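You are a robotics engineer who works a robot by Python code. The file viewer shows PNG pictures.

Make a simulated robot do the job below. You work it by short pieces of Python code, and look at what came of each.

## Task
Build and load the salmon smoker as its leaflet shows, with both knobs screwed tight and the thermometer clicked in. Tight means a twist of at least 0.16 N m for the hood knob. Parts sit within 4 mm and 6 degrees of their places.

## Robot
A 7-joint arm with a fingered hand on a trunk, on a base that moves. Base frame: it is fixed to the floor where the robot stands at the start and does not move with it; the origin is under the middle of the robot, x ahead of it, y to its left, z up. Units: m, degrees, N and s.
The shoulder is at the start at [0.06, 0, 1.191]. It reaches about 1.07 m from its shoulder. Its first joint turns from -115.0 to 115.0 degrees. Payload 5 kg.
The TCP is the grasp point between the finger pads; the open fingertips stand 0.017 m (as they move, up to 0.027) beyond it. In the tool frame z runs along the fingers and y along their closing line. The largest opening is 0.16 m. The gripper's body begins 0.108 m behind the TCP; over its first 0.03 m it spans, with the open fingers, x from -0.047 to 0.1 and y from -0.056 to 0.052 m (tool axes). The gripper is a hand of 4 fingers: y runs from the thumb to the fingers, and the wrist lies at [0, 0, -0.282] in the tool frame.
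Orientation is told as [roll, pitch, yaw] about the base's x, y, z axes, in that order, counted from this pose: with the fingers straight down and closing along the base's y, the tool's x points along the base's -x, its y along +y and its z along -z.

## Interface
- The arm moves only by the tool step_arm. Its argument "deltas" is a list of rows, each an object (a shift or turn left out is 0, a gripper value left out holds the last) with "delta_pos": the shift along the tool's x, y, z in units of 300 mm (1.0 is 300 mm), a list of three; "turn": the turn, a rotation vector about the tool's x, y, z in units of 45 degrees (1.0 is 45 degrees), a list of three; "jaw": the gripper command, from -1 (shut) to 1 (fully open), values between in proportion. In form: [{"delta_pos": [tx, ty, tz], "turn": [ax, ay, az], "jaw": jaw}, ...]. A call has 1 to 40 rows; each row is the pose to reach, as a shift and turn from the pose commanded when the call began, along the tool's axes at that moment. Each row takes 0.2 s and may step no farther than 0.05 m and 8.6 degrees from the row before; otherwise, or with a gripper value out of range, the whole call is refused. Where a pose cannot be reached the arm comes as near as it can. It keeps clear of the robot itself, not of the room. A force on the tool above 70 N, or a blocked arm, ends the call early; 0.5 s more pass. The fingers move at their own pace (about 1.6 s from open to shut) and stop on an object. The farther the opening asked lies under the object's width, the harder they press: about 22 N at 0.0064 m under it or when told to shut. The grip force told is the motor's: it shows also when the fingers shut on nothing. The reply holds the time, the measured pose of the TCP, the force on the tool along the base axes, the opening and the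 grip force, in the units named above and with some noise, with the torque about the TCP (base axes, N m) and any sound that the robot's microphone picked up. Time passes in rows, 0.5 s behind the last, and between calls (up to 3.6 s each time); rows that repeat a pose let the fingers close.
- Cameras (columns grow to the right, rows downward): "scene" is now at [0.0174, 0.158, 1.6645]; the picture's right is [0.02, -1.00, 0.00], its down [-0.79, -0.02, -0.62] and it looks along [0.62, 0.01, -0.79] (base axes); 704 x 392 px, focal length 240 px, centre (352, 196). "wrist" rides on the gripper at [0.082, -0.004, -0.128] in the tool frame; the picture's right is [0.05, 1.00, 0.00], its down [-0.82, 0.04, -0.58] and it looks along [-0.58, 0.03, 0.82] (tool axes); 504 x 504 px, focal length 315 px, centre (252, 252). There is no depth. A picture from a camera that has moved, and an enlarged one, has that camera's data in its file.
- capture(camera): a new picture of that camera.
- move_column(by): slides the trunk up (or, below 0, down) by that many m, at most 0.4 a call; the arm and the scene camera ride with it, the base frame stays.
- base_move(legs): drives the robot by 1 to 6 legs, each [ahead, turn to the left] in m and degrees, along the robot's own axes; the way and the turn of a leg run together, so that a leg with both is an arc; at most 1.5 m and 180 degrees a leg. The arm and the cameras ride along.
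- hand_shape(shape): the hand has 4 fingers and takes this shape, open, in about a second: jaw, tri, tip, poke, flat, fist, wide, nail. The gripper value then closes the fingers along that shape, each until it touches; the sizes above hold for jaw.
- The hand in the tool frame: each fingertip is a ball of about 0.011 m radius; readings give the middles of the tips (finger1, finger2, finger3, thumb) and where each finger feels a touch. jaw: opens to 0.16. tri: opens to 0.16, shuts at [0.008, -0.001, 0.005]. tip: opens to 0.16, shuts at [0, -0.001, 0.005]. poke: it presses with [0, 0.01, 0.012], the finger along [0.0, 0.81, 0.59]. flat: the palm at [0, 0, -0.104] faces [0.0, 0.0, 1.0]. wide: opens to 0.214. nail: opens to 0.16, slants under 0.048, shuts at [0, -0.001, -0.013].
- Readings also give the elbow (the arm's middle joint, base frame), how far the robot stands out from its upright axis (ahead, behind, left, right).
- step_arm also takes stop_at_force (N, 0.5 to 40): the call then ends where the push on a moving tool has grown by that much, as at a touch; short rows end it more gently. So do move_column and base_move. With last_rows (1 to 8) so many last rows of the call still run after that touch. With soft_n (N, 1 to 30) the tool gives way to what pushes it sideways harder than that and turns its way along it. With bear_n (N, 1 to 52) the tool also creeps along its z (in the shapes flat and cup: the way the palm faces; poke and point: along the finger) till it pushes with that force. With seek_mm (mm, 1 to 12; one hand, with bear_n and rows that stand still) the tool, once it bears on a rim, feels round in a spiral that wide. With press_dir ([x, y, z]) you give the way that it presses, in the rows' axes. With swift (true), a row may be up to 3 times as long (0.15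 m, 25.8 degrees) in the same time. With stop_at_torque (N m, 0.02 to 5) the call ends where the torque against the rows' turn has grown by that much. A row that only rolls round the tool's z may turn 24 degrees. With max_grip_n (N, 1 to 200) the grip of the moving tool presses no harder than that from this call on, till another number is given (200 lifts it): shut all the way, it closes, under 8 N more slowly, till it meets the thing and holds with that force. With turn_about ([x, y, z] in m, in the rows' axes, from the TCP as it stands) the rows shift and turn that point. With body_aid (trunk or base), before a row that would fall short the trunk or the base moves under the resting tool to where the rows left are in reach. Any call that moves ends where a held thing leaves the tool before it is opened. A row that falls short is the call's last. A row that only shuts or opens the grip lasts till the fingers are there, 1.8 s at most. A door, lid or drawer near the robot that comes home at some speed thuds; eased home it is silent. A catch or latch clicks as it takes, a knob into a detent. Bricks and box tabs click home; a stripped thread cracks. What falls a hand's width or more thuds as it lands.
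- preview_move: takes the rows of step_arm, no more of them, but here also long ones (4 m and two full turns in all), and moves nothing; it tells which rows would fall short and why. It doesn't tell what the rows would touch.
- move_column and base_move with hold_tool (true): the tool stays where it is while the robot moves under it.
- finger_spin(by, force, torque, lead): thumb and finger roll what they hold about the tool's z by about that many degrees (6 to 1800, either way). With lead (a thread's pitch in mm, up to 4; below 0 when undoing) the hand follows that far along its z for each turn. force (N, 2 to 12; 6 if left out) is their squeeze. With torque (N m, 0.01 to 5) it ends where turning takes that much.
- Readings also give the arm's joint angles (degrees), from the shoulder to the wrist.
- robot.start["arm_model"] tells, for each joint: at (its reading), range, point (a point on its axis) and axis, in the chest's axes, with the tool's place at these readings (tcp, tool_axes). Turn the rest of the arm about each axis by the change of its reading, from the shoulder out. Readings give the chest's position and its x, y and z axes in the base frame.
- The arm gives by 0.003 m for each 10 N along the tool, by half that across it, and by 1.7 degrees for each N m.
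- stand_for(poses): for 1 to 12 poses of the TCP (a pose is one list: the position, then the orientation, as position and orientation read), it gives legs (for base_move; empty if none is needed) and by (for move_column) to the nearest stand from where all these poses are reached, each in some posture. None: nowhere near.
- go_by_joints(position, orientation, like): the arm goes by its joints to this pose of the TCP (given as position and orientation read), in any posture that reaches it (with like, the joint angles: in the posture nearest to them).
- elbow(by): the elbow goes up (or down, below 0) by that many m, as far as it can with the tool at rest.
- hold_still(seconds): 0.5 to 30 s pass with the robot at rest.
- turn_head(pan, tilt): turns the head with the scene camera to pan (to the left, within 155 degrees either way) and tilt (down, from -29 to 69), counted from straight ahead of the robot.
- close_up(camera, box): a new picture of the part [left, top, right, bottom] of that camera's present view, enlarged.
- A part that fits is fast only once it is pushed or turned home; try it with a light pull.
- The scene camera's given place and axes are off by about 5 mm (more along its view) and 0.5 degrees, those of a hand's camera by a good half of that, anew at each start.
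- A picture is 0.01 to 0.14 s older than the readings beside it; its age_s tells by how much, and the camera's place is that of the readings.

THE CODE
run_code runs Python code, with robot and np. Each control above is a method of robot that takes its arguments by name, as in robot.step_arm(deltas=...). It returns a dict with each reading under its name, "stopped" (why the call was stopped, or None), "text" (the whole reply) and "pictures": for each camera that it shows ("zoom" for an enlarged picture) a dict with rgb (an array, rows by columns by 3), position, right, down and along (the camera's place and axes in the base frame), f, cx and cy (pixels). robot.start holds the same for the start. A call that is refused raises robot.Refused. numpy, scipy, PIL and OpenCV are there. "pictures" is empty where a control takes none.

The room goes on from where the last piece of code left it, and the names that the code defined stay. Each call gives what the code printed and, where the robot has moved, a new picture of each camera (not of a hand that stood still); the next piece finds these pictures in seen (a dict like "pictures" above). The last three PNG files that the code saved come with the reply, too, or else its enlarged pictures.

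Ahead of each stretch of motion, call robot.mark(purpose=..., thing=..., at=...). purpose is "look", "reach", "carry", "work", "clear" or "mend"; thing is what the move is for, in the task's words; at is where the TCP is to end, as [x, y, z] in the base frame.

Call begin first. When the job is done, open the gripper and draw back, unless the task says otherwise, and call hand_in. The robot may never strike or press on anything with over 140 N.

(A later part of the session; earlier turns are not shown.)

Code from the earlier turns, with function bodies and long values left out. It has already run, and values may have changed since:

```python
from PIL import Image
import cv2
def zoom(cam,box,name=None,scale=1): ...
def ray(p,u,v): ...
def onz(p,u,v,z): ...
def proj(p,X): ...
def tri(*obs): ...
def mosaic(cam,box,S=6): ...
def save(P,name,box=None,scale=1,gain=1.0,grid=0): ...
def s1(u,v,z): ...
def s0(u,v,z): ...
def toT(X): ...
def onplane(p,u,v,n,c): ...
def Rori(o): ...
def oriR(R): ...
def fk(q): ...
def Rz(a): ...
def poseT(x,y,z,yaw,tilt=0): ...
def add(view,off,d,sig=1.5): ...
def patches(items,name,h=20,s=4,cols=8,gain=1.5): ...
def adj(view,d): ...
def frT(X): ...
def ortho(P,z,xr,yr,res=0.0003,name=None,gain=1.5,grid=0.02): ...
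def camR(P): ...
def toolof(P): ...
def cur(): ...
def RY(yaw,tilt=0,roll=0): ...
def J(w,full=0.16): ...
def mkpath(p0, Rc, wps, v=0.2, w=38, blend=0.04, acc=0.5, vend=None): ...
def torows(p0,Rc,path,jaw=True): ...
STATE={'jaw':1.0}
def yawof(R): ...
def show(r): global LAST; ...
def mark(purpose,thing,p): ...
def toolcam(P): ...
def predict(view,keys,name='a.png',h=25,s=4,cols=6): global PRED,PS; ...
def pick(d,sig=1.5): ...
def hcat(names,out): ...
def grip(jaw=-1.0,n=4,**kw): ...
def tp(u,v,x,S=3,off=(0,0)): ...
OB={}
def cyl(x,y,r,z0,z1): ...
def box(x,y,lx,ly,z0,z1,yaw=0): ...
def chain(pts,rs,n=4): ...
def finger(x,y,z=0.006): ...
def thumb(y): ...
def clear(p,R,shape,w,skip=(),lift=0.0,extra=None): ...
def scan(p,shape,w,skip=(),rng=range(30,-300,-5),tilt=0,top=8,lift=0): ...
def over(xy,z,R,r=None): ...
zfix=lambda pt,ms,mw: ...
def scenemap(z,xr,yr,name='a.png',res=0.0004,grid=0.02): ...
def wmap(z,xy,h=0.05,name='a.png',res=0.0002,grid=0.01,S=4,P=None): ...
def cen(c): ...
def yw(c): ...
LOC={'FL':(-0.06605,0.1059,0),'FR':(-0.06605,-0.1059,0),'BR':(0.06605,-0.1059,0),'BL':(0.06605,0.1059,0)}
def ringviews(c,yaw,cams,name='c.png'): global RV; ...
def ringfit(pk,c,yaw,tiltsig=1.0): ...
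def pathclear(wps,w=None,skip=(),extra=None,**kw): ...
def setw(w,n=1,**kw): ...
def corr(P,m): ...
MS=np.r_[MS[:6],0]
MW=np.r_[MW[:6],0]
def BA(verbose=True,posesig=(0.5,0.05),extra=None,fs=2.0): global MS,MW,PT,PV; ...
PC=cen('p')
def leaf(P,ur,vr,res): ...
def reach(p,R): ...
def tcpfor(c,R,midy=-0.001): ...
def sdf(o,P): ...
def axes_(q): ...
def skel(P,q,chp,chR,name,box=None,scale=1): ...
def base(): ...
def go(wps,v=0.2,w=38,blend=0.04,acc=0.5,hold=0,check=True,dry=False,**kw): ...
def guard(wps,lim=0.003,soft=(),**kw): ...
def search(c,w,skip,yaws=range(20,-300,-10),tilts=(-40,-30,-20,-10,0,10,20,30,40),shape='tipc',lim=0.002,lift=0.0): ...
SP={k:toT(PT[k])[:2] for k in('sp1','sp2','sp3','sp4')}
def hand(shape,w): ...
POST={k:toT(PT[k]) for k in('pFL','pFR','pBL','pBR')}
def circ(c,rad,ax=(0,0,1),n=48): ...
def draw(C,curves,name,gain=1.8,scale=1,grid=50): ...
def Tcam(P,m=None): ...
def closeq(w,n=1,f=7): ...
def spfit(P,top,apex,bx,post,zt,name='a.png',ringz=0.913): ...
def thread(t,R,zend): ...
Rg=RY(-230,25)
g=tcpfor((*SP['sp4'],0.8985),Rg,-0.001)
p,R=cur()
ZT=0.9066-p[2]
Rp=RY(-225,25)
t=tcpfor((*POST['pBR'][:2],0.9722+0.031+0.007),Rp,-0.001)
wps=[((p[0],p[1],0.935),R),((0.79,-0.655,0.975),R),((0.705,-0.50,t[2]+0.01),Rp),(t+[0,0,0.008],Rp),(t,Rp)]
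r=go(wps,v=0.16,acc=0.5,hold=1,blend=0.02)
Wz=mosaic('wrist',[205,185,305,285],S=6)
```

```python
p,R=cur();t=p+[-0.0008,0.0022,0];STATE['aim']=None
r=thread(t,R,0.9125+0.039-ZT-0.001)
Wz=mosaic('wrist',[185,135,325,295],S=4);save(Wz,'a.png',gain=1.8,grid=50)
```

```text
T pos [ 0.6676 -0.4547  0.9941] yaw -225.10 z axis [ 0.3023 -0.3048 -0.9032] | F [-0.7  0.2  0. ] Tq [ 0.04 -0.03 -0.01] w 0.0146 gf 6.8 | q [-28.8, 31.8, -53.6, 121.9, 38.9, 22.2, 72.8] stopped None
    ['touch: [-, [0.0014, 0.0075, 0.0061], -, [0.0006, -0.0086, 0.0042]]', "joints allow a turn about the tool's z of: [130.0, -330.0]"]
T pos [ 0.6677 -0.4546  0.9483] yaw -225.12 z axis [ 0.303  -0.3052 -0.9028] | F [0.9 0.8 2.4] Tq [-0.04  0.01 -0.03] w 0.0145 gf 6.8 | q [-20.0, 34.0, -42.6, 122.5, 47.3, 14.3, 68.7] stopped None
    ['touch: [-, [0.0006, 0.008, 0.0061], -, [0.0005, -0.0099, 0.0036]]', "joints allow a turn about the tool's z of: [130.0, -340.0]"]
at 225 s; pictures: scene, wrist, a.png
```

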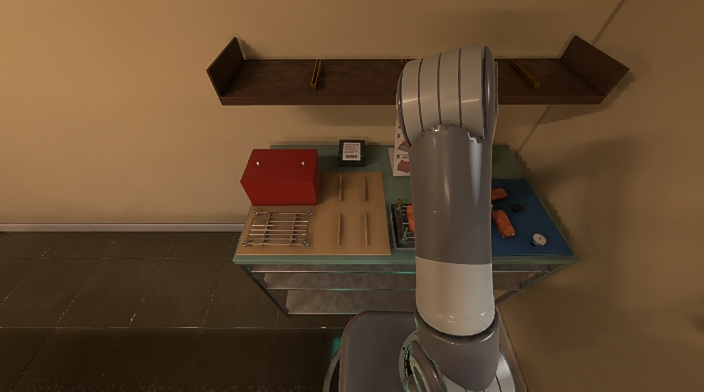

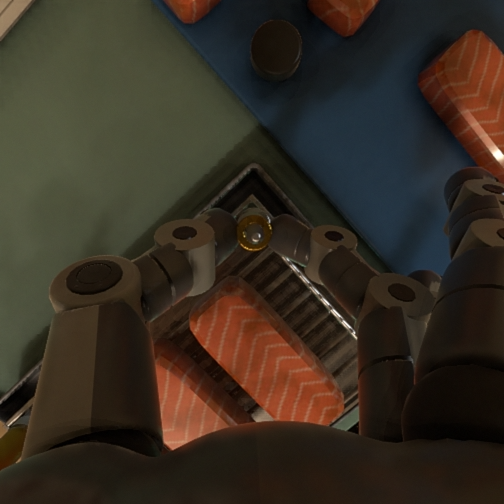

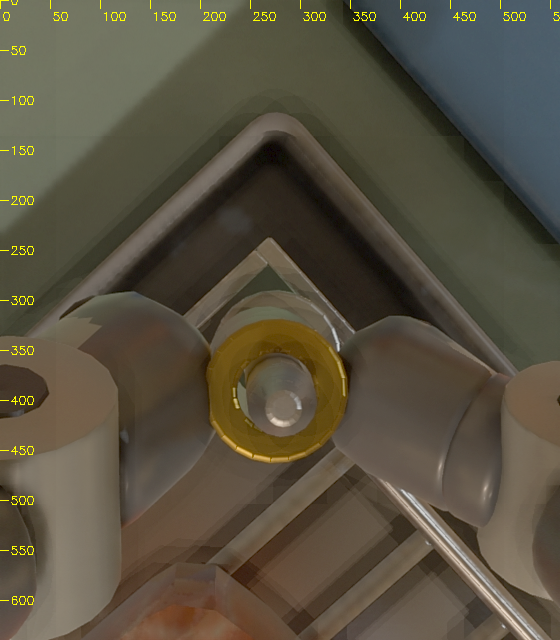

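```python
mark('clear','spacer',(0.668,-0.455,1.0))
r=setw(0.03)
OB['qBR']=cyl(*POST['pBR'][:2],0.009,0.914,0.953)
p,R=cur();Rg=RY(-243,25);g=tcpfor((*SP['sp3'],0.8995),Rg,-0.001)
print(clear(g,Rg,'tip',0.029,skip=['sp3']),clear(g,Rg,'tipm',0.018,skip=['sp3']),reach(g,Rg))
mark('reach','spacer',g)
wps=[((p[0],p[1],1.0),R),((0.70,-0.50,1.01),RY(-230,25),J(0.028)),((0.79,-0.63,0.95),Rg),((g[0],g[1],0.927),Rg)]
guard(wps,skip=['plate','rack1'],blend=0.02)
r=go(wps,v=0.16,acc=0.6,hold=1,blend=0.02,max_grip_n=200);print(r['fingertips'])
Wp=wmap(0.9066,SP['sp3'],0.035,'a.png',res=0.0001,grid=0.005)
```

```text
T pos [ 0.6674 -0.4541  0.9475] yaw -224.99 z axis [ 0.3038 -0.3025 -0.9034] | F [ 0.1 -0.5  0.3] Tq [ 0.    0.   -0.03] w 0.0302 gf 0.2 | q [-19.9, 34.0, -42.4, 122.5, 47.3, 14.3, 68.7] stopped None
    ['mean force: [0.08, 0.16, 0.78]', "joints allow a turn about the tool's z of: [130.0, -340.0]"]
(0.0085, 'salD') (0.0022, 'salC') 0.6861147659794422
[(0.0051, 'qBR', array([ 0.667, -0.454,  0.955])), (0.01, 'pBR', array([ 0.667, -0.454,  0.974])), (0.0104, 'sp3', array([ 0.827, -0.644,  0.927]))]
T pos [ 0.8271 -0.6435  0.9271] yaw -242.96 z axis [ 0.1863 -0.3699 -0.9102] | F [ 0.4 -1.6 -0.4] Tq [0.01 0.04 0.02] w 0.028 gf 0.1 | q [-2.2, 68.3, -53.7, 68.8, 35.1, 50.7, 89.0] stopped None
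    ["joints allow a turn about the tool's z of: [100.0, -310.0]"]
[[0.0303, 0.1223, -0.0125], [0.0007, 0.0243, 0.0059], [-0.03, 0.124, -0.0137], [-0.0002, -0.0262, 0.0039]]
at 230 s; pictures: scene, wrist, a.png
```

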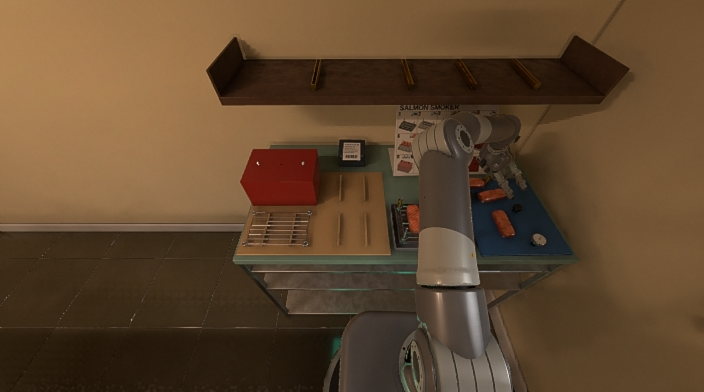

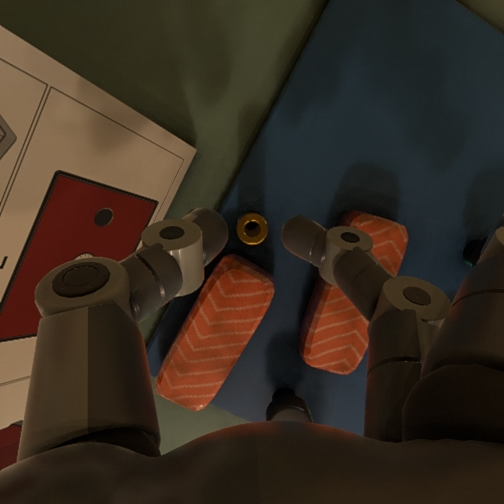

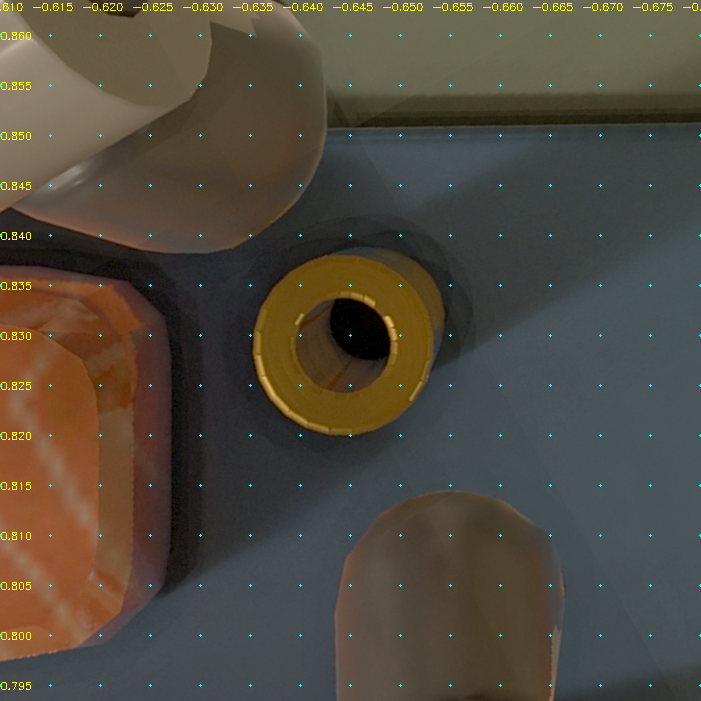

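```python
SP['sp3']=np.array([0.829,-0.6444])
g=tcpfor((*SP['sp3'],0.8995),Rg,-0.001)
Rp=RY(-236,25);t=tcpfor((*POST['pFL'][:2],0.9722+0.032+0.007),Rp,-0.001)
print('seat',clear(t-[0,0,0.064],Rp,'tipc',0.03,skip=['pFL','pFLc']))
wps=[((g[0],g[1],0.932),Rg),((0.785,-0.62,0.975),Rg),((0.70,-0.50,t[2]+0.015),Rp),(t+[0.01,-0.01,0.012],Rp),(t,Rp)]
go(wps,dry=True)
r=go([(g+[0,0,0.012],Rg),(g,Rg)],v=0.05,acc=0.3,blend=0.005)
del OB['sp3'];p,R=cur();ZT=0.9066-p[2]
STATE['shape']='tipm';guard(wps,w=0.018,skip=['plate','rack1'],blend=0.02,soft=('salC','salD'));STATE['shape']='tip'
r=closeq(0.008)
mark('carry','spacer',t-[0,0,0.065])
r=go(wps,v=0.17,acc=0.5,hold=1,blend=0.02);print(r['fingertips'])
Wz=mosaic('wrist',[205,185,305,285],S=6);save(Wz,'a.png',gain=1.8,grid=50)
```

```text
seat (0.0232, 's1L')
16 every row is in reach
fingertips at the last pose, as now bent (base frame): [[0.553, -0.061, 1.038], [0.579, 0.035, 1.008], [0.503, -0.039, 1.013], [0.6, 0.081, 1.01]]
T pos [ 0.8264 -0.6422  0.9047] yaw -242.85 z axis [ 0.1958 -0.38   -0.904 ] | F [-0.3 -0.1  0. ] Tq [-0.02 -0.03  0.02] w 0.028 gf 0.1 | q [-2.4, 69.6, -52.5, 70.1, 37.3, 46.9, 89.5] stopped None
    ["joints allow a turn about the tool's z of: [100.0, -320.0]"]
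[(0.0055, 'salC', array([ 0.827, -0.642,  0.912])), (0.0168, 'shelf', array([ 0.819, -0.638,  0.94 ])), (0.0295, 'pFL', array([ 0.538, -0.243,  1.016]))]
grip 0.0129 7.0 ['touch: [-, [0.0001, 0.0081, 0.0056], -, [0.0016, -0.0094, 0.0041]]'] None
T pos [ 0.5358 -0.2438  1.0135] yaw -236.25 z axis [ 0.2355 -0.3523 -0.9058] | F [ 0.6 -0.4 -0.4] Tq [ 0.01  0.02 -0.01] w 0.0129 gf 6.9 | q [-94.8, 43.1, -91.0, 141.8, 32.2, 37.4, 108.8] stopped None
    ['touch: [-, [0.0015, 0.0081, 0.0059], -, [0.0022, -0.0095, 0.0047]]', "joints allow a turn about the tool's z of: [120.0, -360.0]"]
[[0.0301, 0.0965, 0.004], [0.0002, 0.0158, 0.0059], [-0.0297, 0.0957, 0.0046], [0.0002, -0.0195, 0.0045]]
at 237 s; pictures: scene, wrist, a.png
```

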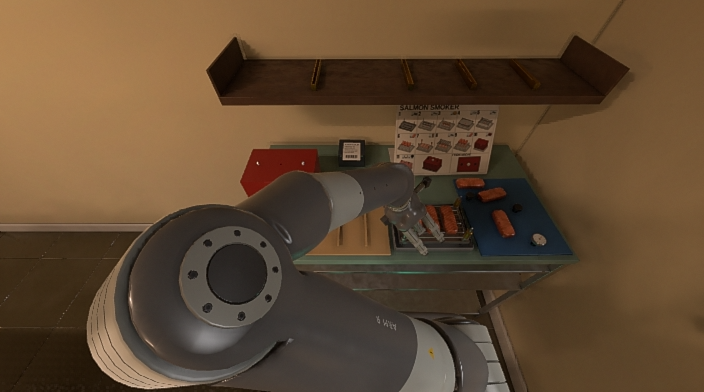

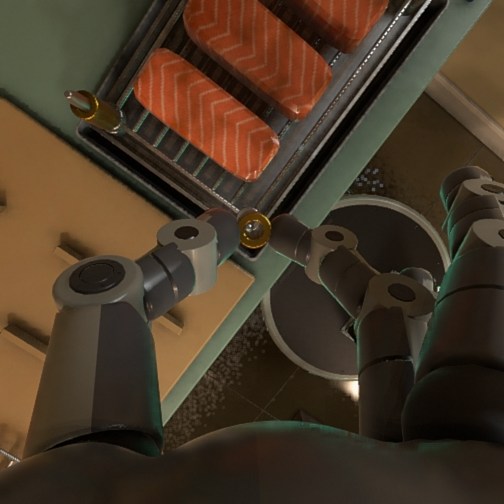

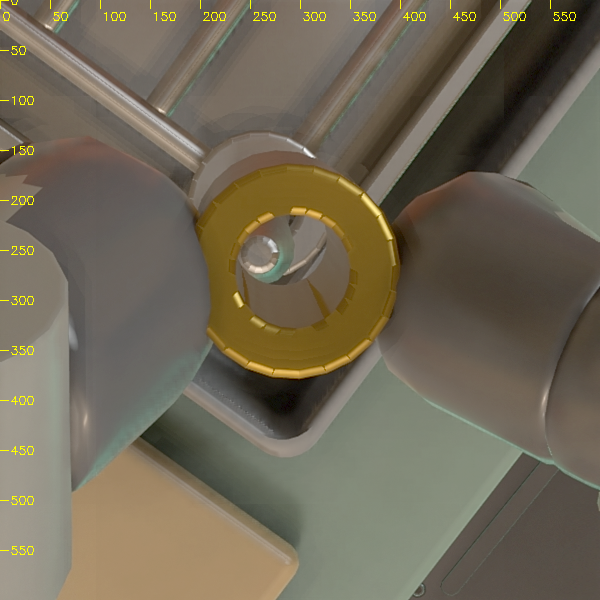

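```python
p,R=cur();t=p+[0.00055,0.0035,0];STATE['aim']=None
r=go([((t[0],t[1],p[2]-0.003),R)],v=0.012,acc=0.2)
Wz=mosaic('wrist',[205,185,305,285],S=6);save(Wz,'a.png',gain=1.8,grid=50)
```

```text
T pos [ 0.538  -0.2403  1.0116] yaw -236.20 z axis [ 0.2342 -0.3508 -0.9067] | F [ 0.4 -0.5 -0.4] Tq [-0.   -0.02 -0.06] w 0.0128 gf 6.6 | q [-94.7, 43.5, -90.2, 141.4, 32.6, 37.6, 109.1] stopped None
    ['touch: [-, [0.0011, 0.0075, 0.0059], -, [0.0023, -0.0087, 0.0045]]', "joints allow a turn about the tool's z of: [110.0, -360.0]"]
at 238 s; pictures: scene, wrist, a.png
```

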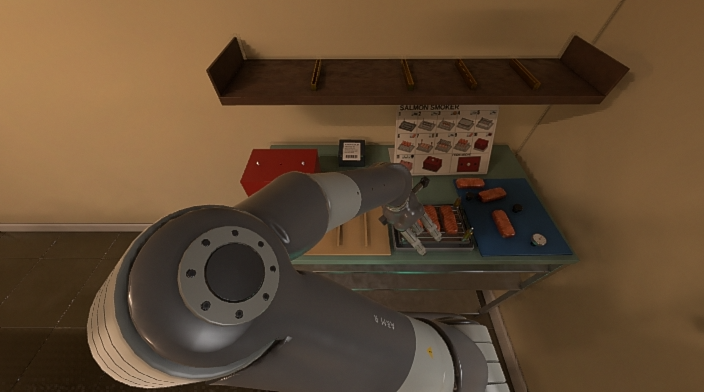

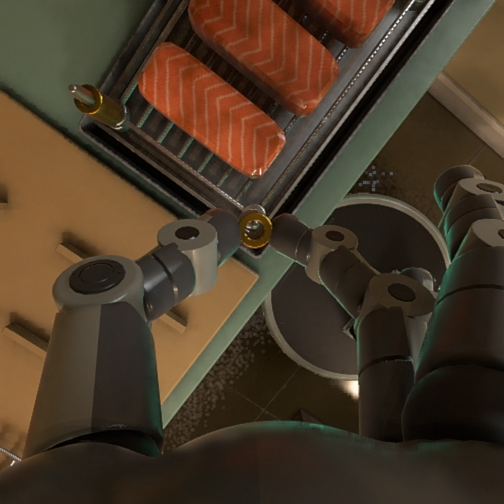

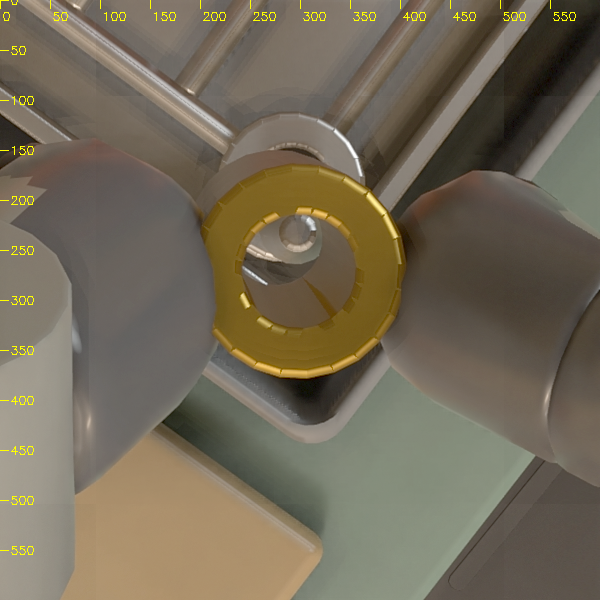

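```python
p,R=cur();t=p+[-0.0012,-0.0008,0];STATE['aim']=None
r=thread(t,R,0.9125+0.039-ZT-0.001)
Wz=mosaic('wrist',[185,135,325,295],S=4);save(Wz,'a.png',gain=1.8,grid=50)
```

```text
T pos [ 0.5371 -0.2414  0.992 ] yaw -236.21 z axis [ 0.234  -0.3524 -0.9061] | F [ 0.1 -0.1 -0.2] Tq [-0.02  0.02  0.02] w 0.0128 gf 7.2 | q [-91.7, 43.2, -85.7, 142.2, 36.4, 33.9, 108.8] stopped None
    ['touch: [-, [0.001, 0.008, 0.006], -, [0.0023, -0.0086, 0.0051]]', "joints allow a turn about the tool's z of: [110.0, -360.0]"]
T pos [ 0.5359 -0.2389  0.9498] yaw -236.10 z axis [ 0.2348 -0.3512 -0.9064] | F [0.3 0.7 2. ] Tq [-0.02  0.04  0.02] w 0.0128 gf 7.0 | q [-83.8, 42.1, -73.7, 143.1, 44.1, 24.6, 109.4] stopped None
    ['touch: [-, [0.0014, 0.0072, 0.0055], -, [0.0015, -0.0098, 0.0049]]', "joints allow a turn about the tool's z of: [100.0, -360.0]"]
at 242 s; pictures: scene, wrist, a.png
```

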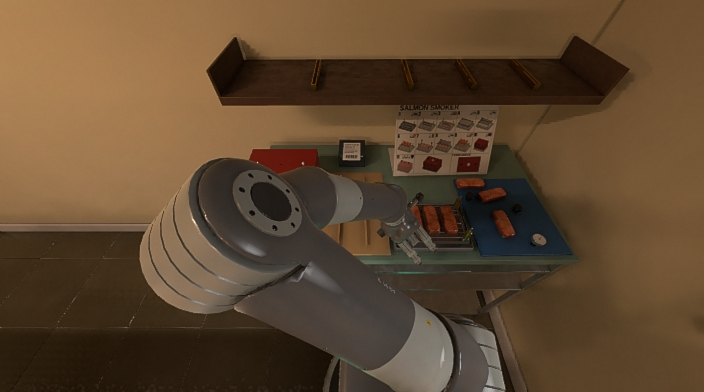

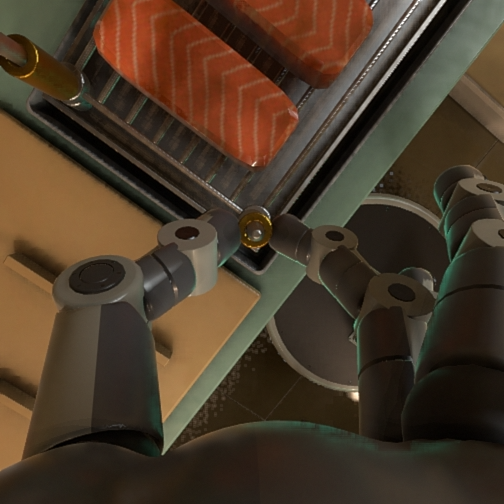

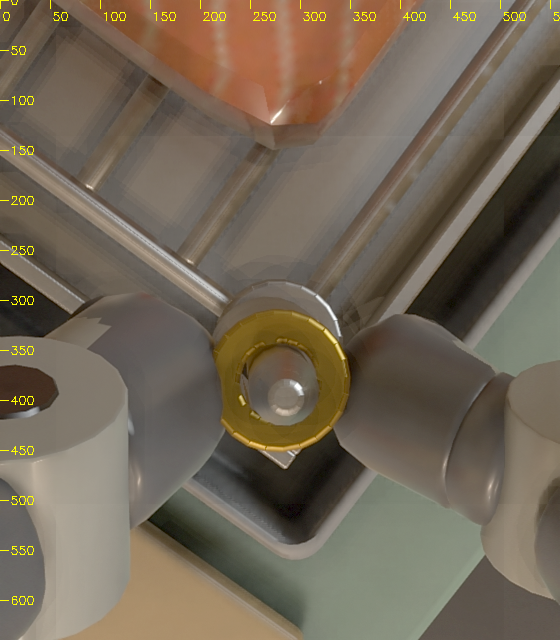

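```python
mark('clear','spacer',(0.536,-0.239,1.01))
r=setw(0.03)
OB['qFL']=cyl(*POST['pFL'][:2],0.009,0.914,0.953)
p,R=cur()
r=go([((p[0],p[1],1.0),R),((0.545,-0.20,1.02),RY(-225,20))],v=0.15,acc=0.4,blend=0.02)
r=robot.hand_shape(shape='jaw');STATE.update(jaw=1.0,shape='jaw',full=0.16)
AC=cen('a');Rg=RY(-90+yw('a'));g=np.array([AC[0],0.2025])
mark('reach','wire rack',(*g,0.885))
wps=[((0.575,0.10,1.02),RY(-105,2),J(0.15)),((g[0]-0.005,g[1],0.985),Rg,J(0.148)),((g[0],g[1],0.915),Rg)]
guard(wps,skip=['plate','rack1'],blend=0.04)
r=go(wps,v=0.2,w=42,acc=0.6,hold=1,max_grip_n=200);print(r['fingertips'])
Wp=wmap(0.8845,(AC[0],0.20),(0.115,0.135),res=0.00025,name='a.png')
C=scenemap(0.9722,(0.50,0.72),(-0.50,-0.20),'b.png',res=0.0003,grid=0.02)
```

```text
T pos [ 0.5357 -0.2405  0.9485] yaw -236.18 z axis [ 0.2333 -0.3517 -0.9066] | F [ 0.7 -0.6 -0.1] Tq [ 0.01  0.02 -0.02] w 0.0293 gf 0.0 | q [-83.6, 42.1, -73.4, 143.1, 44.3, 24.4, 109.4] stopped None
    ['mean force: [-0.1, 0.04, 0.58]', "joints allow a turn about the tool's z of: [100.0, -360.0]"]
T pos [ 0.5451 -0.1995  1.0197] yaw -224.66 z axis [ 0.2434 -0.2426 -0.9391] | F [1.  0.1 0. ] Tq [-0.02 -0.01  0.03] w 0.0292 gf 0.0 | q [-97.5, 36.0, -90.5, 139.6, 28.3, 38.6, 102.9] stopped None
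    ["joints allow a turn about the tool's z of: [130.0, -340.0]"]
[(0.0131, 'hood', array([0.597, 0.202, 0.915])), (0.0404, 'pFL', array([ 0.55, -0.15,  1.02]))]
T pos [0.5974 0.2028 0.9164] yaw -89.84 z axis [ 0.     0.001 -1.   ] | F [0.  0.4 0.2] Tq [0.02 0.03 0.  ] w 0.1478 gf 0.1 | q [-65.9, 48.2, -28.5, 88.6, 12.1, 58.6, 9.8] stopped None
    ["joints allow a turn about the tool's z of: [220.0, -220.0]"]
[[0.03, 0.0854, 0.0059], [0.0003, 0.085, 0.0068], [-0.0302, 0.0846, 0.0062], [-0.0001, -0.087, 0.0044]]
at 251 s; pictures: scene, wrist, a.png, b.png
```

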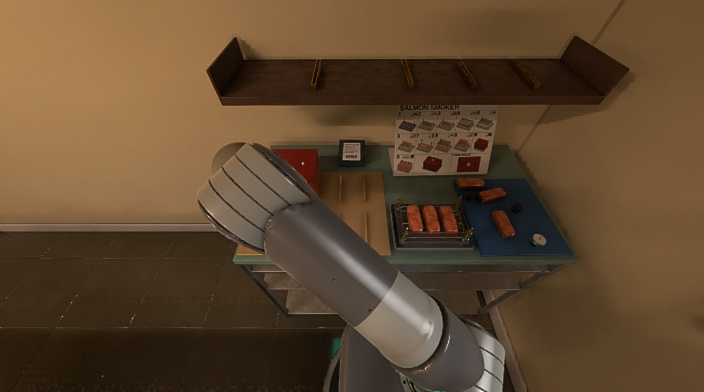

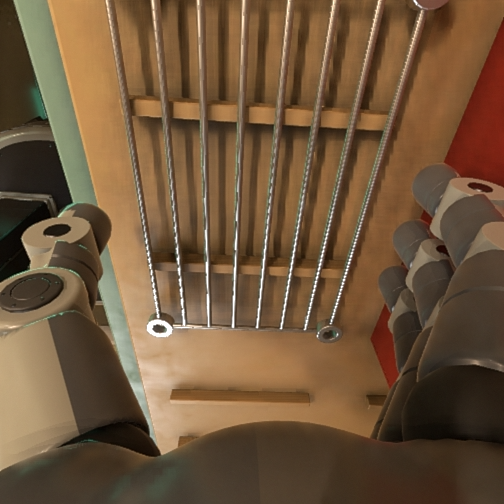

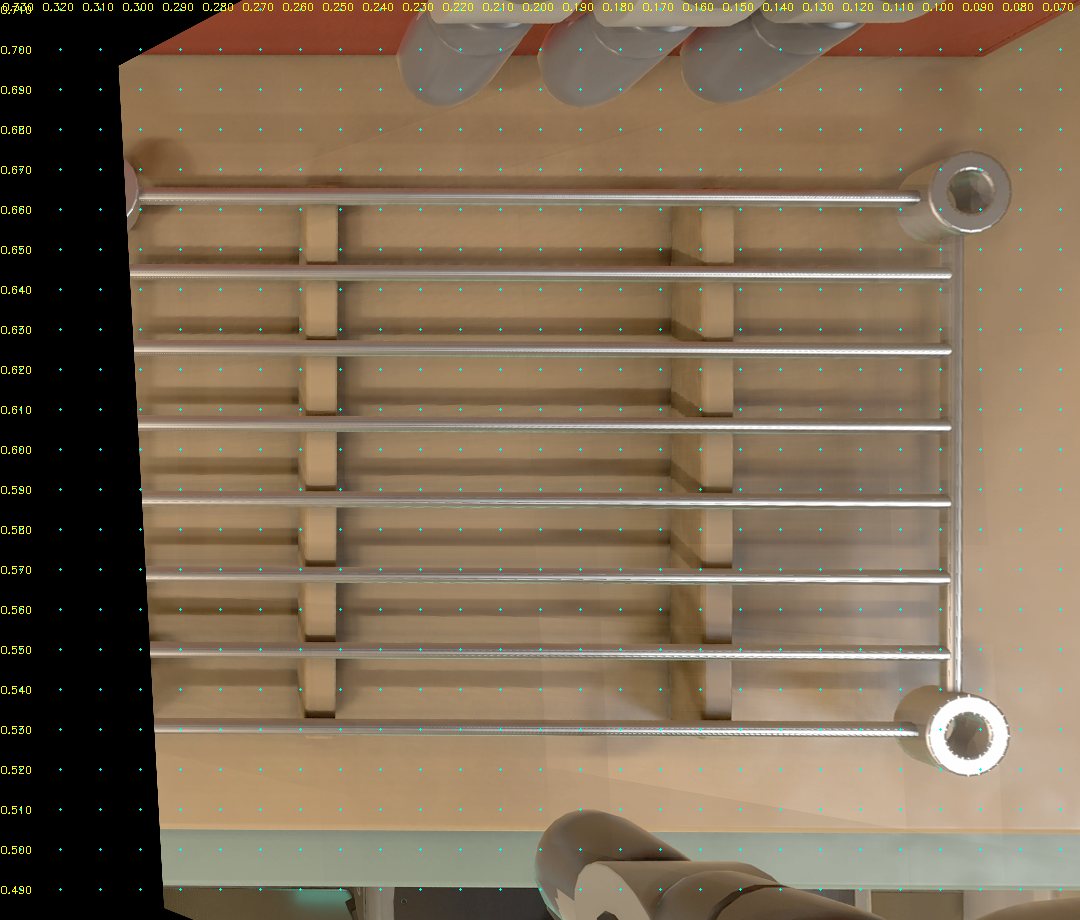

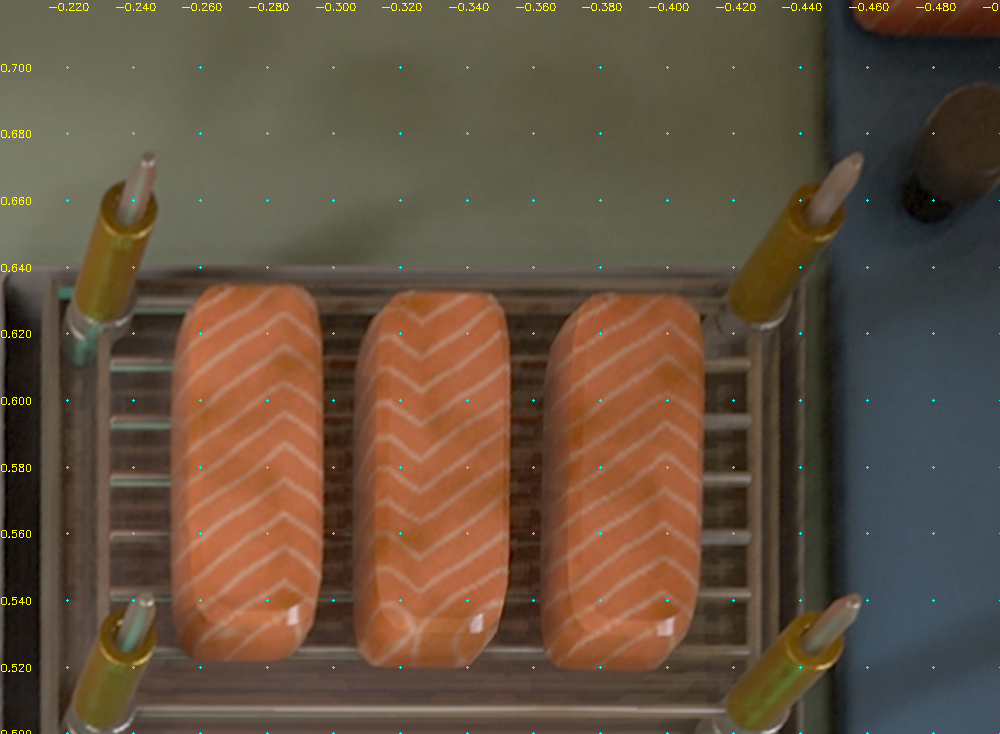

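```python
import inspect
p,R=cur(); print(p,R,STATE)
print(g,Rg)
print(OB.keys())
```

```text
[0.5974 0.2028 0.9164] [[-0.0028  1.      0.    ]
 [ 1.      0.0028  0.001 ]
 [ 0.001   0.     -1.    ]] {'jaw': 0.8499999999999999, 'shape': 'jaw', 'full': 0.16, 'aim': (array([0.5974, 0.2025, 0.915 ]), array([[ 0.0021,  1.    ,  0.    ],
       [ 1.    , -0.0021,  0.    ],
       [ 0.    ,  0.    , -1.    ]]))}
[0.5974 0.2025] [[ 0.0021  1.      0.    ]
 [ 1.     -0.0021  0.    ]
 [ 0.      0.     -1.    ]]
dict_keys(['salA', 'salC', 'salD', 'pFL', 'pFLc', 'pFR', 'pFRc', 'pBR', 'pBRc', 'pBL', 'pBLc', 'knob1', 'knob2', 'thermo', 'panL', 'panR', 'panF', 'panB', 'shelf', 'wall', 'hood', 'leaf', 'plate', 'rack1', 's1L', 's1R', 's1M', 'qFR', 'qBL', 'qBR', 'qFL'])
at 251 s; pictures: none, as the robot has not moved
```

```python
gp=np.array([0.5972,0.2030,0.8848])
mark('reach','wire rack',gp)
r=go([(gp,Rg)],v=0.06,hold=1,stop_at_force=5)
print(r['text'][:900] if isinstance(r,dict) else r)
```

```text
T pos [0.5972 0.2036 0.887 ] yaw -89.85 z axis [ 0.0034  0.0029 -1.    ] | F [-0.7 -0.3  0.1] Tq [-0.02  0.02  0.04] w 0.1478 gf 0.0 | q [-65.1, 50.9, -27.1, 88.6, 14.2, 55.2, 10.2] stopped None
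    ["joints allow a turn about the tool's z of: [210.0, -230.0]"]
clock: 253.0
position: [0.4134, 0.4748, 0.8841]
orientation: [0.1, 0.2, -59.9]
contact_force: [-0.5, -0.6, 0.1]
ft_torque: [-0.03, 0.01, 0.04]
grip_width: 0.1478
gripper_force: 0.0
shape: jaw
fingertips: [[0.03, 0.0854, 0.0059], [0.0003, 0.085, 0.0068], [-0.0302, 0.0846, 0.0062], [-0.0001, -0.087, 0.0044]]
joint angles: [-65.1, 50.9, -27.1, 88.6, 14.2, 55.2, 10.2]
elbow: [0.2549, 0.2063, 1.4074]
joints allow a turn about the tool's z of: [210.0, -230.0]
trunk travel left (down, up): [-0.8, 0.19]
robot x, y, heading: [0.2007, -0.1433, 28.4]
stands out: [0.584, 0.302, 0.551, 0.345]
chest position: [0.2018, -0.1464, 1.1916]
chest axes: [[0.8795, 0.4759, 0.0], [-0.4759, 0.8795, -0.0002], [-0.0001, 0.0001, 1.0]]
head pan, tilt: [1.1, 52.0]
at 253 s; pictures: scene, wrist
```

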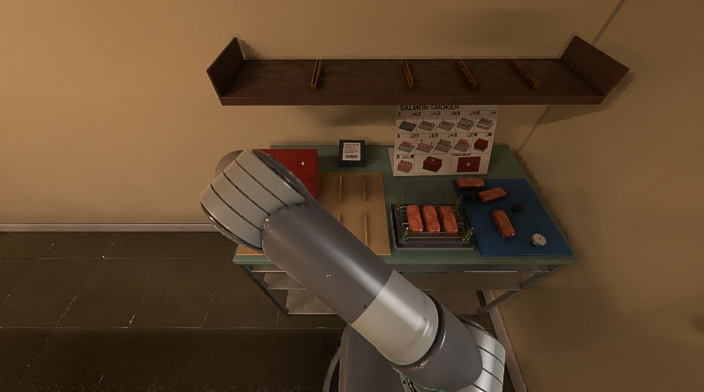

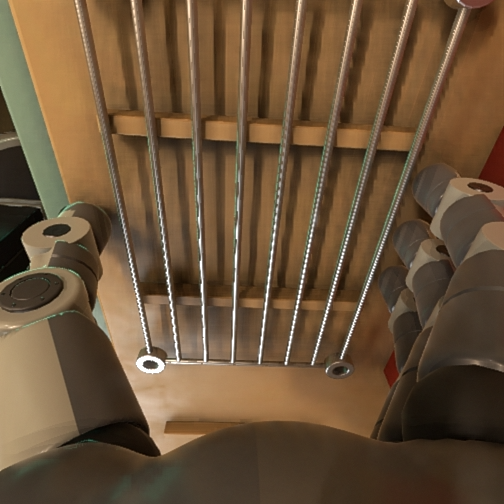

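```python
print(cur()[0], cur()[0], toT(np.array([0.4134,0.4748,0.8841])))
import dis
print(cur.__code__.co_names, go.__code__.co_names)
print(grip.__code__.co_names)
```

```text
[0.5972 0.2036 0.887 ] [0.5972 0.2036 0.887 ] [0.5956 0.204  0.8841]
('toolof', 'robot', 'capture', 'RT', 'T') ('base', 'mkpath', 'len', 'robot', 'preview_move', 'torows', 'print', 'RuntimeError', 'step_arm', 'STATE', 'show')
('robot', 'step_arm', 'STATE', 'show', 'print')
at 253 s; pictures: none, as the robot has not moved
```

```python
r=grip(-1.0,n=2,max_grip_n=14)
print(r['text'][:700])
```

```text
T pos [0.5975 0.2036 0.887 ] yaw -89.85 z axis [ 0.0047  0.0027 -1.    ] | F [ 0.1 -0.1  0.6] Tq [ 0.   -0.14  0.  ] w 0.1334 gf 7.7 | q [-65.1, 50.9, -27.1, 88.6, 14.2, 55.1, 10.3] stopped None
    ['mean force: [0.26, 0.21, 0.57]', 'touch: [-, [-0.0004, 0.0703, 0.0085], [-0.0316, 0.0765, 0.0123], [0.0005, -0.0701, 0.0031]]', "joints allow a turn about the tool's z of: [210.0, -230.0]"]
[[0.0305, 0.0783, 0.0061], [0.0009, 0.075, 0.006], [-0.03, 0.0754, 0.0057], [-0.0004, -0.0809, 0.0036]]
clock: 253.9
position: [0.4136, 0.475, 0.8841]
orientation: [0.1, 0.2, -59.9]
contact_force: [0.1, 0.0, 0.6]
mean force: [0.26, 0.21, 0.57]
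ft_torque: [0.07, -0.12, 0.0]
grip_width: 0.1334
gripper_force: 7.7
shape: jaw
fingertips: [[0.0305, 0.0783, 0.0061], [0.0009, 0.075, 0.006], [-0.03, 0.0754, 0.0057], [-0.0004, -0.0809, 0.0036]]
touch: [-, [-0.0004, 0.0703, 0.0085], [-0.0316, 0.0765, 0.0123], [0.0005, -0.0701, 0.0031]]
joint angles: [-65.1, 50.9, -27.1, 88.6, 14.2, 55.1, 10.3]
elbow: [0.2549, 0.2063, 1.4074]
joints allow a turn about the tool's z of: [210.0, -230.0]
trunk travel left (down, up): [-0.8, 0.19]
robot x, y, heading: [0.2007, -0.1433, 28.4]
stands out: [0.579, 0.302, 0.551, 0
at 254 s; pictures: scene, wrist
```

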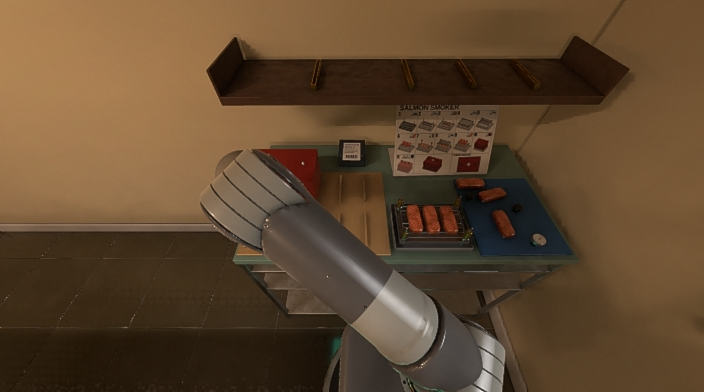

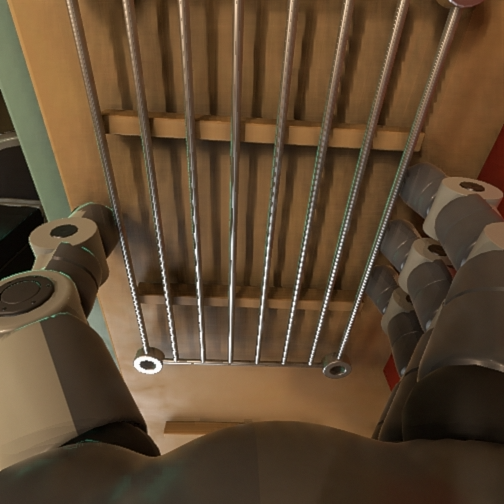

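```python
r=grip(-1.0,n=3,max_grip_n=14)
```

```text
T pos [0.5972 0.2046 0.885 ] yaw -89.80 z axis [ 0.0046  0.0026 -1.    ] | F [0.9 0.6 0.4] Tq [-0.01 -0.09 -0.02] w 0.1296 gf 14.1 | q [-65.2, 50.9, -27.2, 88.7, 14.2, 55.0, 10.4] stopped None
    ['mean force: [0.49, 0.21, 1.26]', 'touch: [[0.03, 0.0649, 0.0051], [-0.0001, 0.0697, 0.0069], [-0.0305, 0.0672, 0.0076], [0.0004, -0.0702, 0.003]]', "joints allow a turn about the tool's z of: [210.0, -230.0]"]
[[0.0301, 0.0753, 0.0068], [0.0009, 0.075, 0.006], [-0.0298, 0.0752, 0.0062], [0.0002, -0.0805, 0.0049]]
at 255 s; pictures: scene, wrist
```

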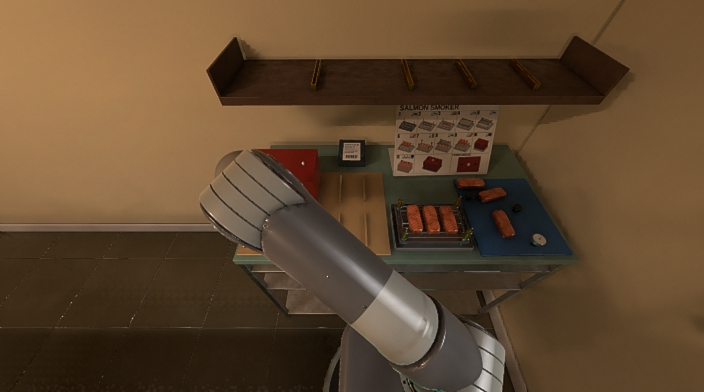

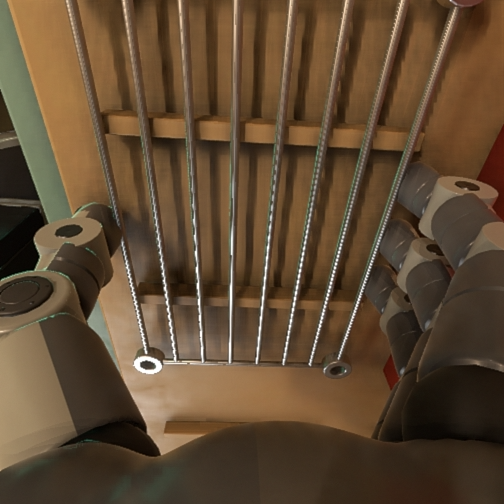

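```python
p,R=cur()
mark('carry','wire rack',np.array([PC[0]+0.002,PC[1],0.956]))
r=go([(np.array([0.597,0.2035,0.905]),Rg)],v=0.05,acc=0.25)
print(r['fingertips'])
```

```text
T pos [0.5969 0.2051 0.9059] yaw -90.27 z axis [ 0.0041  0.0022 -1.    ] | F [-0.5 -0.3 -2.3] Tq [-0.02 -0.01  0.01] w 0.1294 gf 14.0 | q [-65.7, 49.1, -27.9, 88.8, 12.8, 57.1, 10.8] stopped None
    ['touch: [[0.0302, 0.0655, 0.0056], [0.0001, 0.0662, 0.0047], [-0.0294, 0.0667, 0.0048], [0.0007, -0.0694, 0.0036]]', "joints allow a turn about the tool's z of: [210.0, -220.0]"]
[[0.0302, 0.0738, 0.0058], [0.0009, 0.075, 0.006], [-0.0302, 0.0746, 0.0057], [0.0002, -0.0805, 0.0049]]
at 256 s; pictures: scene, wrist
```

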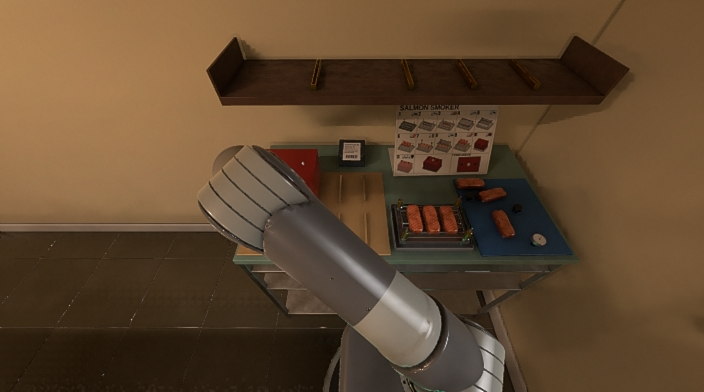

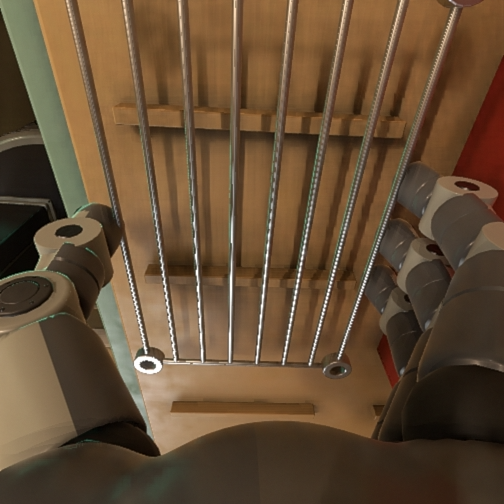

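```python
p,R=cur()
Wp=mosaic('wrist',[0,0,504,504],3) if False else None
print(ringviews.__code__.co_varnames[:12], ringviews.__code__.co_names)
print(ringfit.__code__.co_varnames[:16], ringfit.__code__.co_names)
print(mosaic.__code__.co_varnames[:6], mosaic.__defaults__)
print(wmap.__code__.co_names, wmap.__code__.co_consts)
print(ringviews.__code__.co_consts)
print(POST)
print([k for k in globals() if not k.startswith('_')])
```

```text
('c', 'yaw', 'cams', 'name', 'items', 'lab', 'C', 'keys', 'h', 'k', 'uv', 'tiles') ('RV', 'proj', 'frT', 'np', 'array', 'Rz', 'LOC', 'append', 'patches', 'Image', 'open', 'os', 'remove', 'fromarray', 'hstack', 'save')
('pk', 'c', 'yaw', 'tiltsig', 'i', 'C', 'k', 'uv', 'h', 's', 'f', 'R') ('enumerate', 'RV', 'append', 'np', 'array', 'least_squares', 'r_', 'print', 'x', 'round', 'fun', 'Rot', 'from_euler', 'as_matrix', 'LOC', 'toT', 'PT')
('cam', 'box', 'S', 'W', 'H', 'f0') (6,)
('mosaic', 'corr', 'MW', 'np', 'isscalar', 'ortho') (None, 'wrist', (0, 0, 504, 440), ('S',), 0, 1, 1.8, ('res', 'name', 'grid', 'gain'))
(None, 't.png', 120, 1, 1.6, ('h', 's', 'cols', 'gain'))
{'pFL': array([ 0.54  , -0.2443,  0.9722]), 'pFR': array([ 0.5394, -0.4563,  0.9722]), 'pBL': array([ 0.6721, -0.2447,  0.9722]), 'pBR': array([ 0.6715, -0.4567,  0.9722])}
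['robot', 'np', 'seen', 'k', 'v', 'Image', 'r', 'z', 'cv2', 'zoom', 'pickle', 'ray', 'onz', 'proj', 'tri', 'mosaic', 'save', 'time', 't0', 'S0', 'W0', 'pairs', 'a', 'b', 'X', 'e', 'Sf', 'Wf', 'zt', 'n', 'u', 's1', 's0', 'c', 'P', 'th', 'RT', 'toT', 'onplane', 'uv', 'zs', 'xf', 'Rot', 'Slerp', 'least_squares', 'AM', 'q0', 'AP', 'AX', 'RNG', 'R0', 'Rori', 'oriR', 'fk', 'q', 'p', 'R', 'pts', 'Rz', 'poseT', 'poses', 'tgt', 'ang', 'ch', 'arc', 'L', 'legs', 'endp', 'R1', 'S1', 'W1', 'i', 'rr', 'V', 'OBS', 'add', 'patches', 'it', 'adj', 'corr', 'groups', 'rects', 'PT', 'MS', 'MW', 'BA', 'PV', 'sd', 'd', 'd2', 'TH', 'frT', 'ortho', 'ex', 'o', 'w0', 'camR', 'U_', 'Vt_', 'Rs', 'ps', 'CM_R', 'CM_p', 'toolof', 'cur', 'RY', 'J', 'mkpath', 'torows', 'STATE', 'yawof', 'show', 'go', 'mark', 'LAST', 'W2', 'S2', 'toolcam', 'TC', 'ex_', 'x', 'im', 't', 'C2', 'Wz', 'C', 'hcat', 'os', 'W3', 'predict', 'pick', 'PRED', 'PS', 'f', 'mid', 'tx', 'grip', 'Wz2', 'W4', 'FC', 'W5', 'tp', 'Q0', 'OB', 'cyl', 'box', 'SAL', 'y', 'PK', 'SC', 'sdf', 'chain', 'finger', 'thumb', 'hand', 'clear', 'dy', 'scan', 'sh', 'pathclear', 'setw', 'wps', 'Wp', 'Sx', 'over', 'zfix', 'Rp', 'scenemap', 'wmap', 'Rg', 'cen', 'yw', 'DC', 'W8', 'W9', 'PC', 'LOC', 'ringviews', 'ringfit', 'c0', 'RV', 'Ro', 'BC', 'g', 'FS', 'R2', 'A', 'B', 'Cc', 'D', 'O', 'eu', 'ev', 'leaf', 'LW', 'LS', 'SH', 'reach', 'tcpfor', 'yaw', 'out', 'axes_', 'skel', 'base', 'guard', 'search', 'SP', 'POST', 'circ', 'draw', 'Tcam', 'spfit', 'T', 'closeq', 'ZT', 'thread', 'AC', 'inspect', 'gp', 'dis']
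at 256 s; pictures: none, as the robot has not moved
```

```python
Wp=mosaic('wrist',(0,0,504,440),4)
c0=np.array([0.5955,0.2045,0.9005])
print(LOC)
ringviews(c0,-0.4,[('w',corr(Wp,MW),['FR','BR','BL'],60)])
print(RV[0][1:] if RV else None)
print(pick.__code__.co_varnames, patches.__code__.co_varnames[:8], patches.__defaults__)
```

```text
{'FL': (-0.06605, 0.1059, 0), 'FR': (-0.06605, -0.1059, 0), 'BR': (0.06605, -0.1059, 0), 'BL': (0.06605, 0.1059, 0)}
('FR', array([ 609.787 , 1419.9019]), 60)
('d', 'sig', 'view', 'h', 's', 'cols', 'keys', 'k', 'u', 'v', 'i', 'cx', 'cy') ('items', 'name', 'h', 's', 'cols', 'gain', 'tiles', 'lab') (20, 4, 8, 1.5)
at 256 s; pictures: c.png
```

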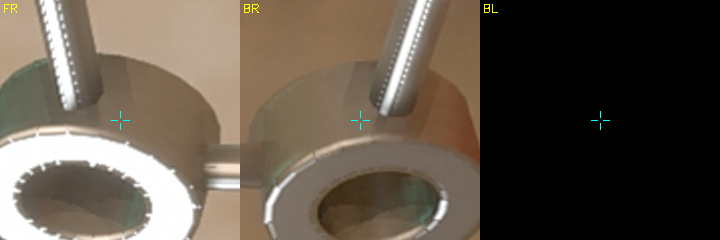

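```python
Cw=corr(Wp,MW)
# tile px -> mosaic px (tile 240 px = 120 mosaic px)
uvFR=RV[0][2]+(np.array([85,199])-120)/2
uvBR=RV[1][2]+(np.array([381-240,206])-120)/2
for z in (0.902,0.904,0.906,0.908):
    a=toT(onz(Cw,*uvFR,z)); b=toT(onz(Cw,*uvBR,z))
    print(z,a,b,np.linalg.norm(a-b),np.degrees(np.arctan2(b[1]-a[1],b[0]-a[0])))
print(cur())
wmap(0.9035,(0.596,0.2),0.125,name='a.png',res=0.0003,P=Wp)
```

```text
0.902 [0.5246 0.0895 0.902 ] [0.6646 0.0874 0.902 ] 0.1399636391486191 -0.8567109111075684
0.904 [0.5256 0.0924 0.904 ] [0.6635 0.0903 0.904 ] 0.13797121700237447 -0.8567109111075788
0.906 [0.5265 0.0953 0.906 ] [0.6625 0.0932 0.906 ] 0.1359787948561297 -0.856710911107555
0.908 [0.5274 0.0981 0.908 ] [0.6614 0.0961 0.908 ] 0.1339863727098851 -0.8567109111075477
(array([0.5969, 0.2051, 0.9059]), array([[ 0.0047,  1.    ,  0.0041],
       [ 1.    , -0.0047,  0.0022],
       [ 0.0022,  0.0041, -1.    ]]))
at 256 s; pictures: a.png
```

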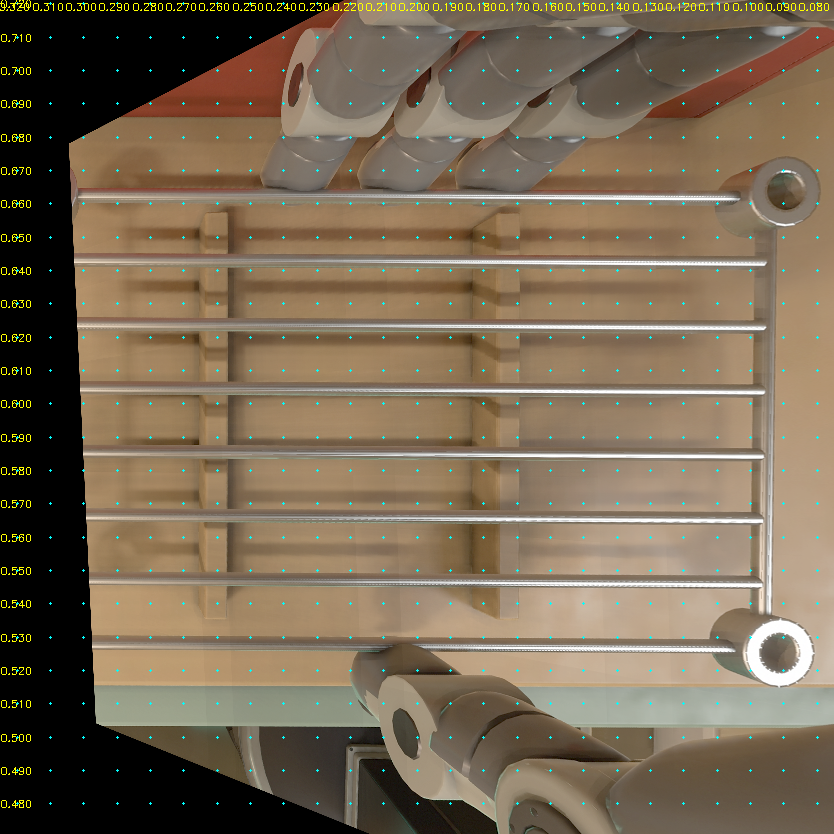

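```python
Rr=RY(-90.05)
hv=np.array([PC[0]+0.0024,PC[1]-0.001,0.988])
wps=[(np.array([0.598,0.19,0.955]),Rr),(np.array([0.601,0.04,1.0]),Rr),(np.array([0.607,-0.31,1.003]),Rr),(hv,Rr)]
r=go(wps,v=0.17,acc=0.35,blend=0.05,hold=1)
print(r['fingertips'])
```

```text
T pos [ 0.6088 -0.3539  0.9886] yaw -90.16 z axis [-0.0026 -0.0035 -1.    ] | F [-0.6 -0.4 -2.4] Tq [ 0.02  0.02 -0.01] w 0.1287 gf 13.8 | q [-20.2, 26.0, -40.0, 117.4, 9.6, 52.1, -49.2] stopped None
    ['touch: [[0.03, 0.0659, 0.0046], [0.0001, 0.0659, 0.0048], [-0.03, 0.0663, 0.0038], [-0.0003, -0.0706, 0.003]]', "joints allow a turn about the tool's z of: [320.0, -180.0]"]
[[0.0302, 0.0738, 0.0058], [0.0001, 0.0743, 0.0061], [-0.0302, 0.0746, 0.0057], [0.0002, -0.0805, 0.0049]]
at 260 s; pictures: scene, wrist
```

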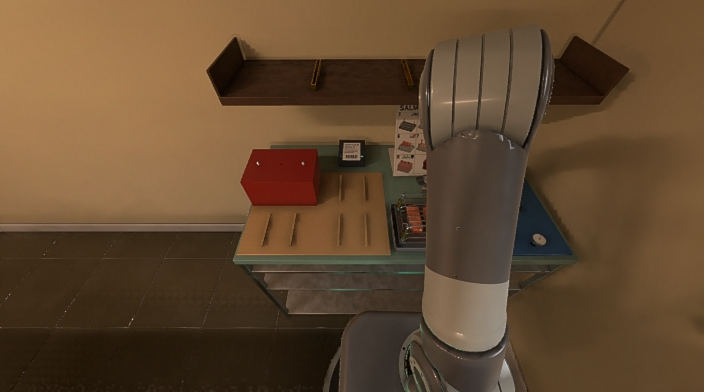

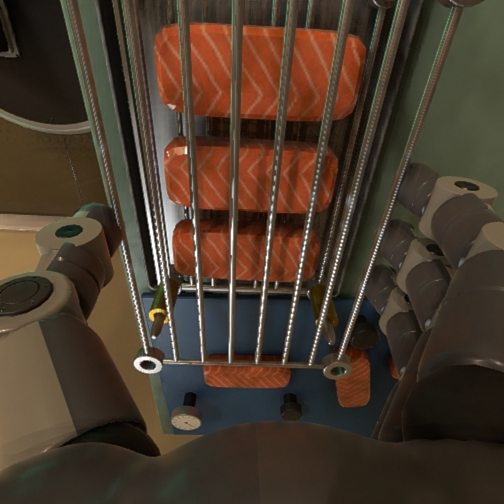

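```python
Wp=mosaic('wrist',(0,0,504,440),4)
Sx=mosaic('scene',(380,180,480,260),6)
p,R=cur(); print(p)
Cw=corr(Wp,MW); Cs=corr(Sx,MS)
c0=np.array([p[0]-0.0024,p[1]+0.0009,p[2]+0.004])
ringviews(c0,-0.3,[('w',Cw,['FR','BR'],60),('s',Cs,['FL','BL'],24)])
items=[]
for k in ('pFR','pBR'):
    uv=proj(Cw,frT(POST[k])); print(k,uv)
im=Wp['rgb'][1150:1560,480:1500].copy()
for k in ('pFR','pBR'):
    uv=np.array(proj(Cw,frT(POST[k])))[:2]-[480,1150]
    cv2.drawMarker(im,(int(uv[0]),int(uv[1])),(0,255,255),cv2.MARKER_CROSS,14,1)
Image.fromarray(np.clip(im*1.4,0,255).astype(np.uint8)).save('b.png')
Image.fromarray(np.clip(Sx['rgb']*1.5,0,255).astype(np.uint8)).save('d.png')
```

```text
[ 0.6088 -0.3539  0.9886]
pFR [ 615.8928 1351.8912]
pBR [1325.5977 1375.0801]
at 260 s; pictures: c.png, b.png, d.png
```

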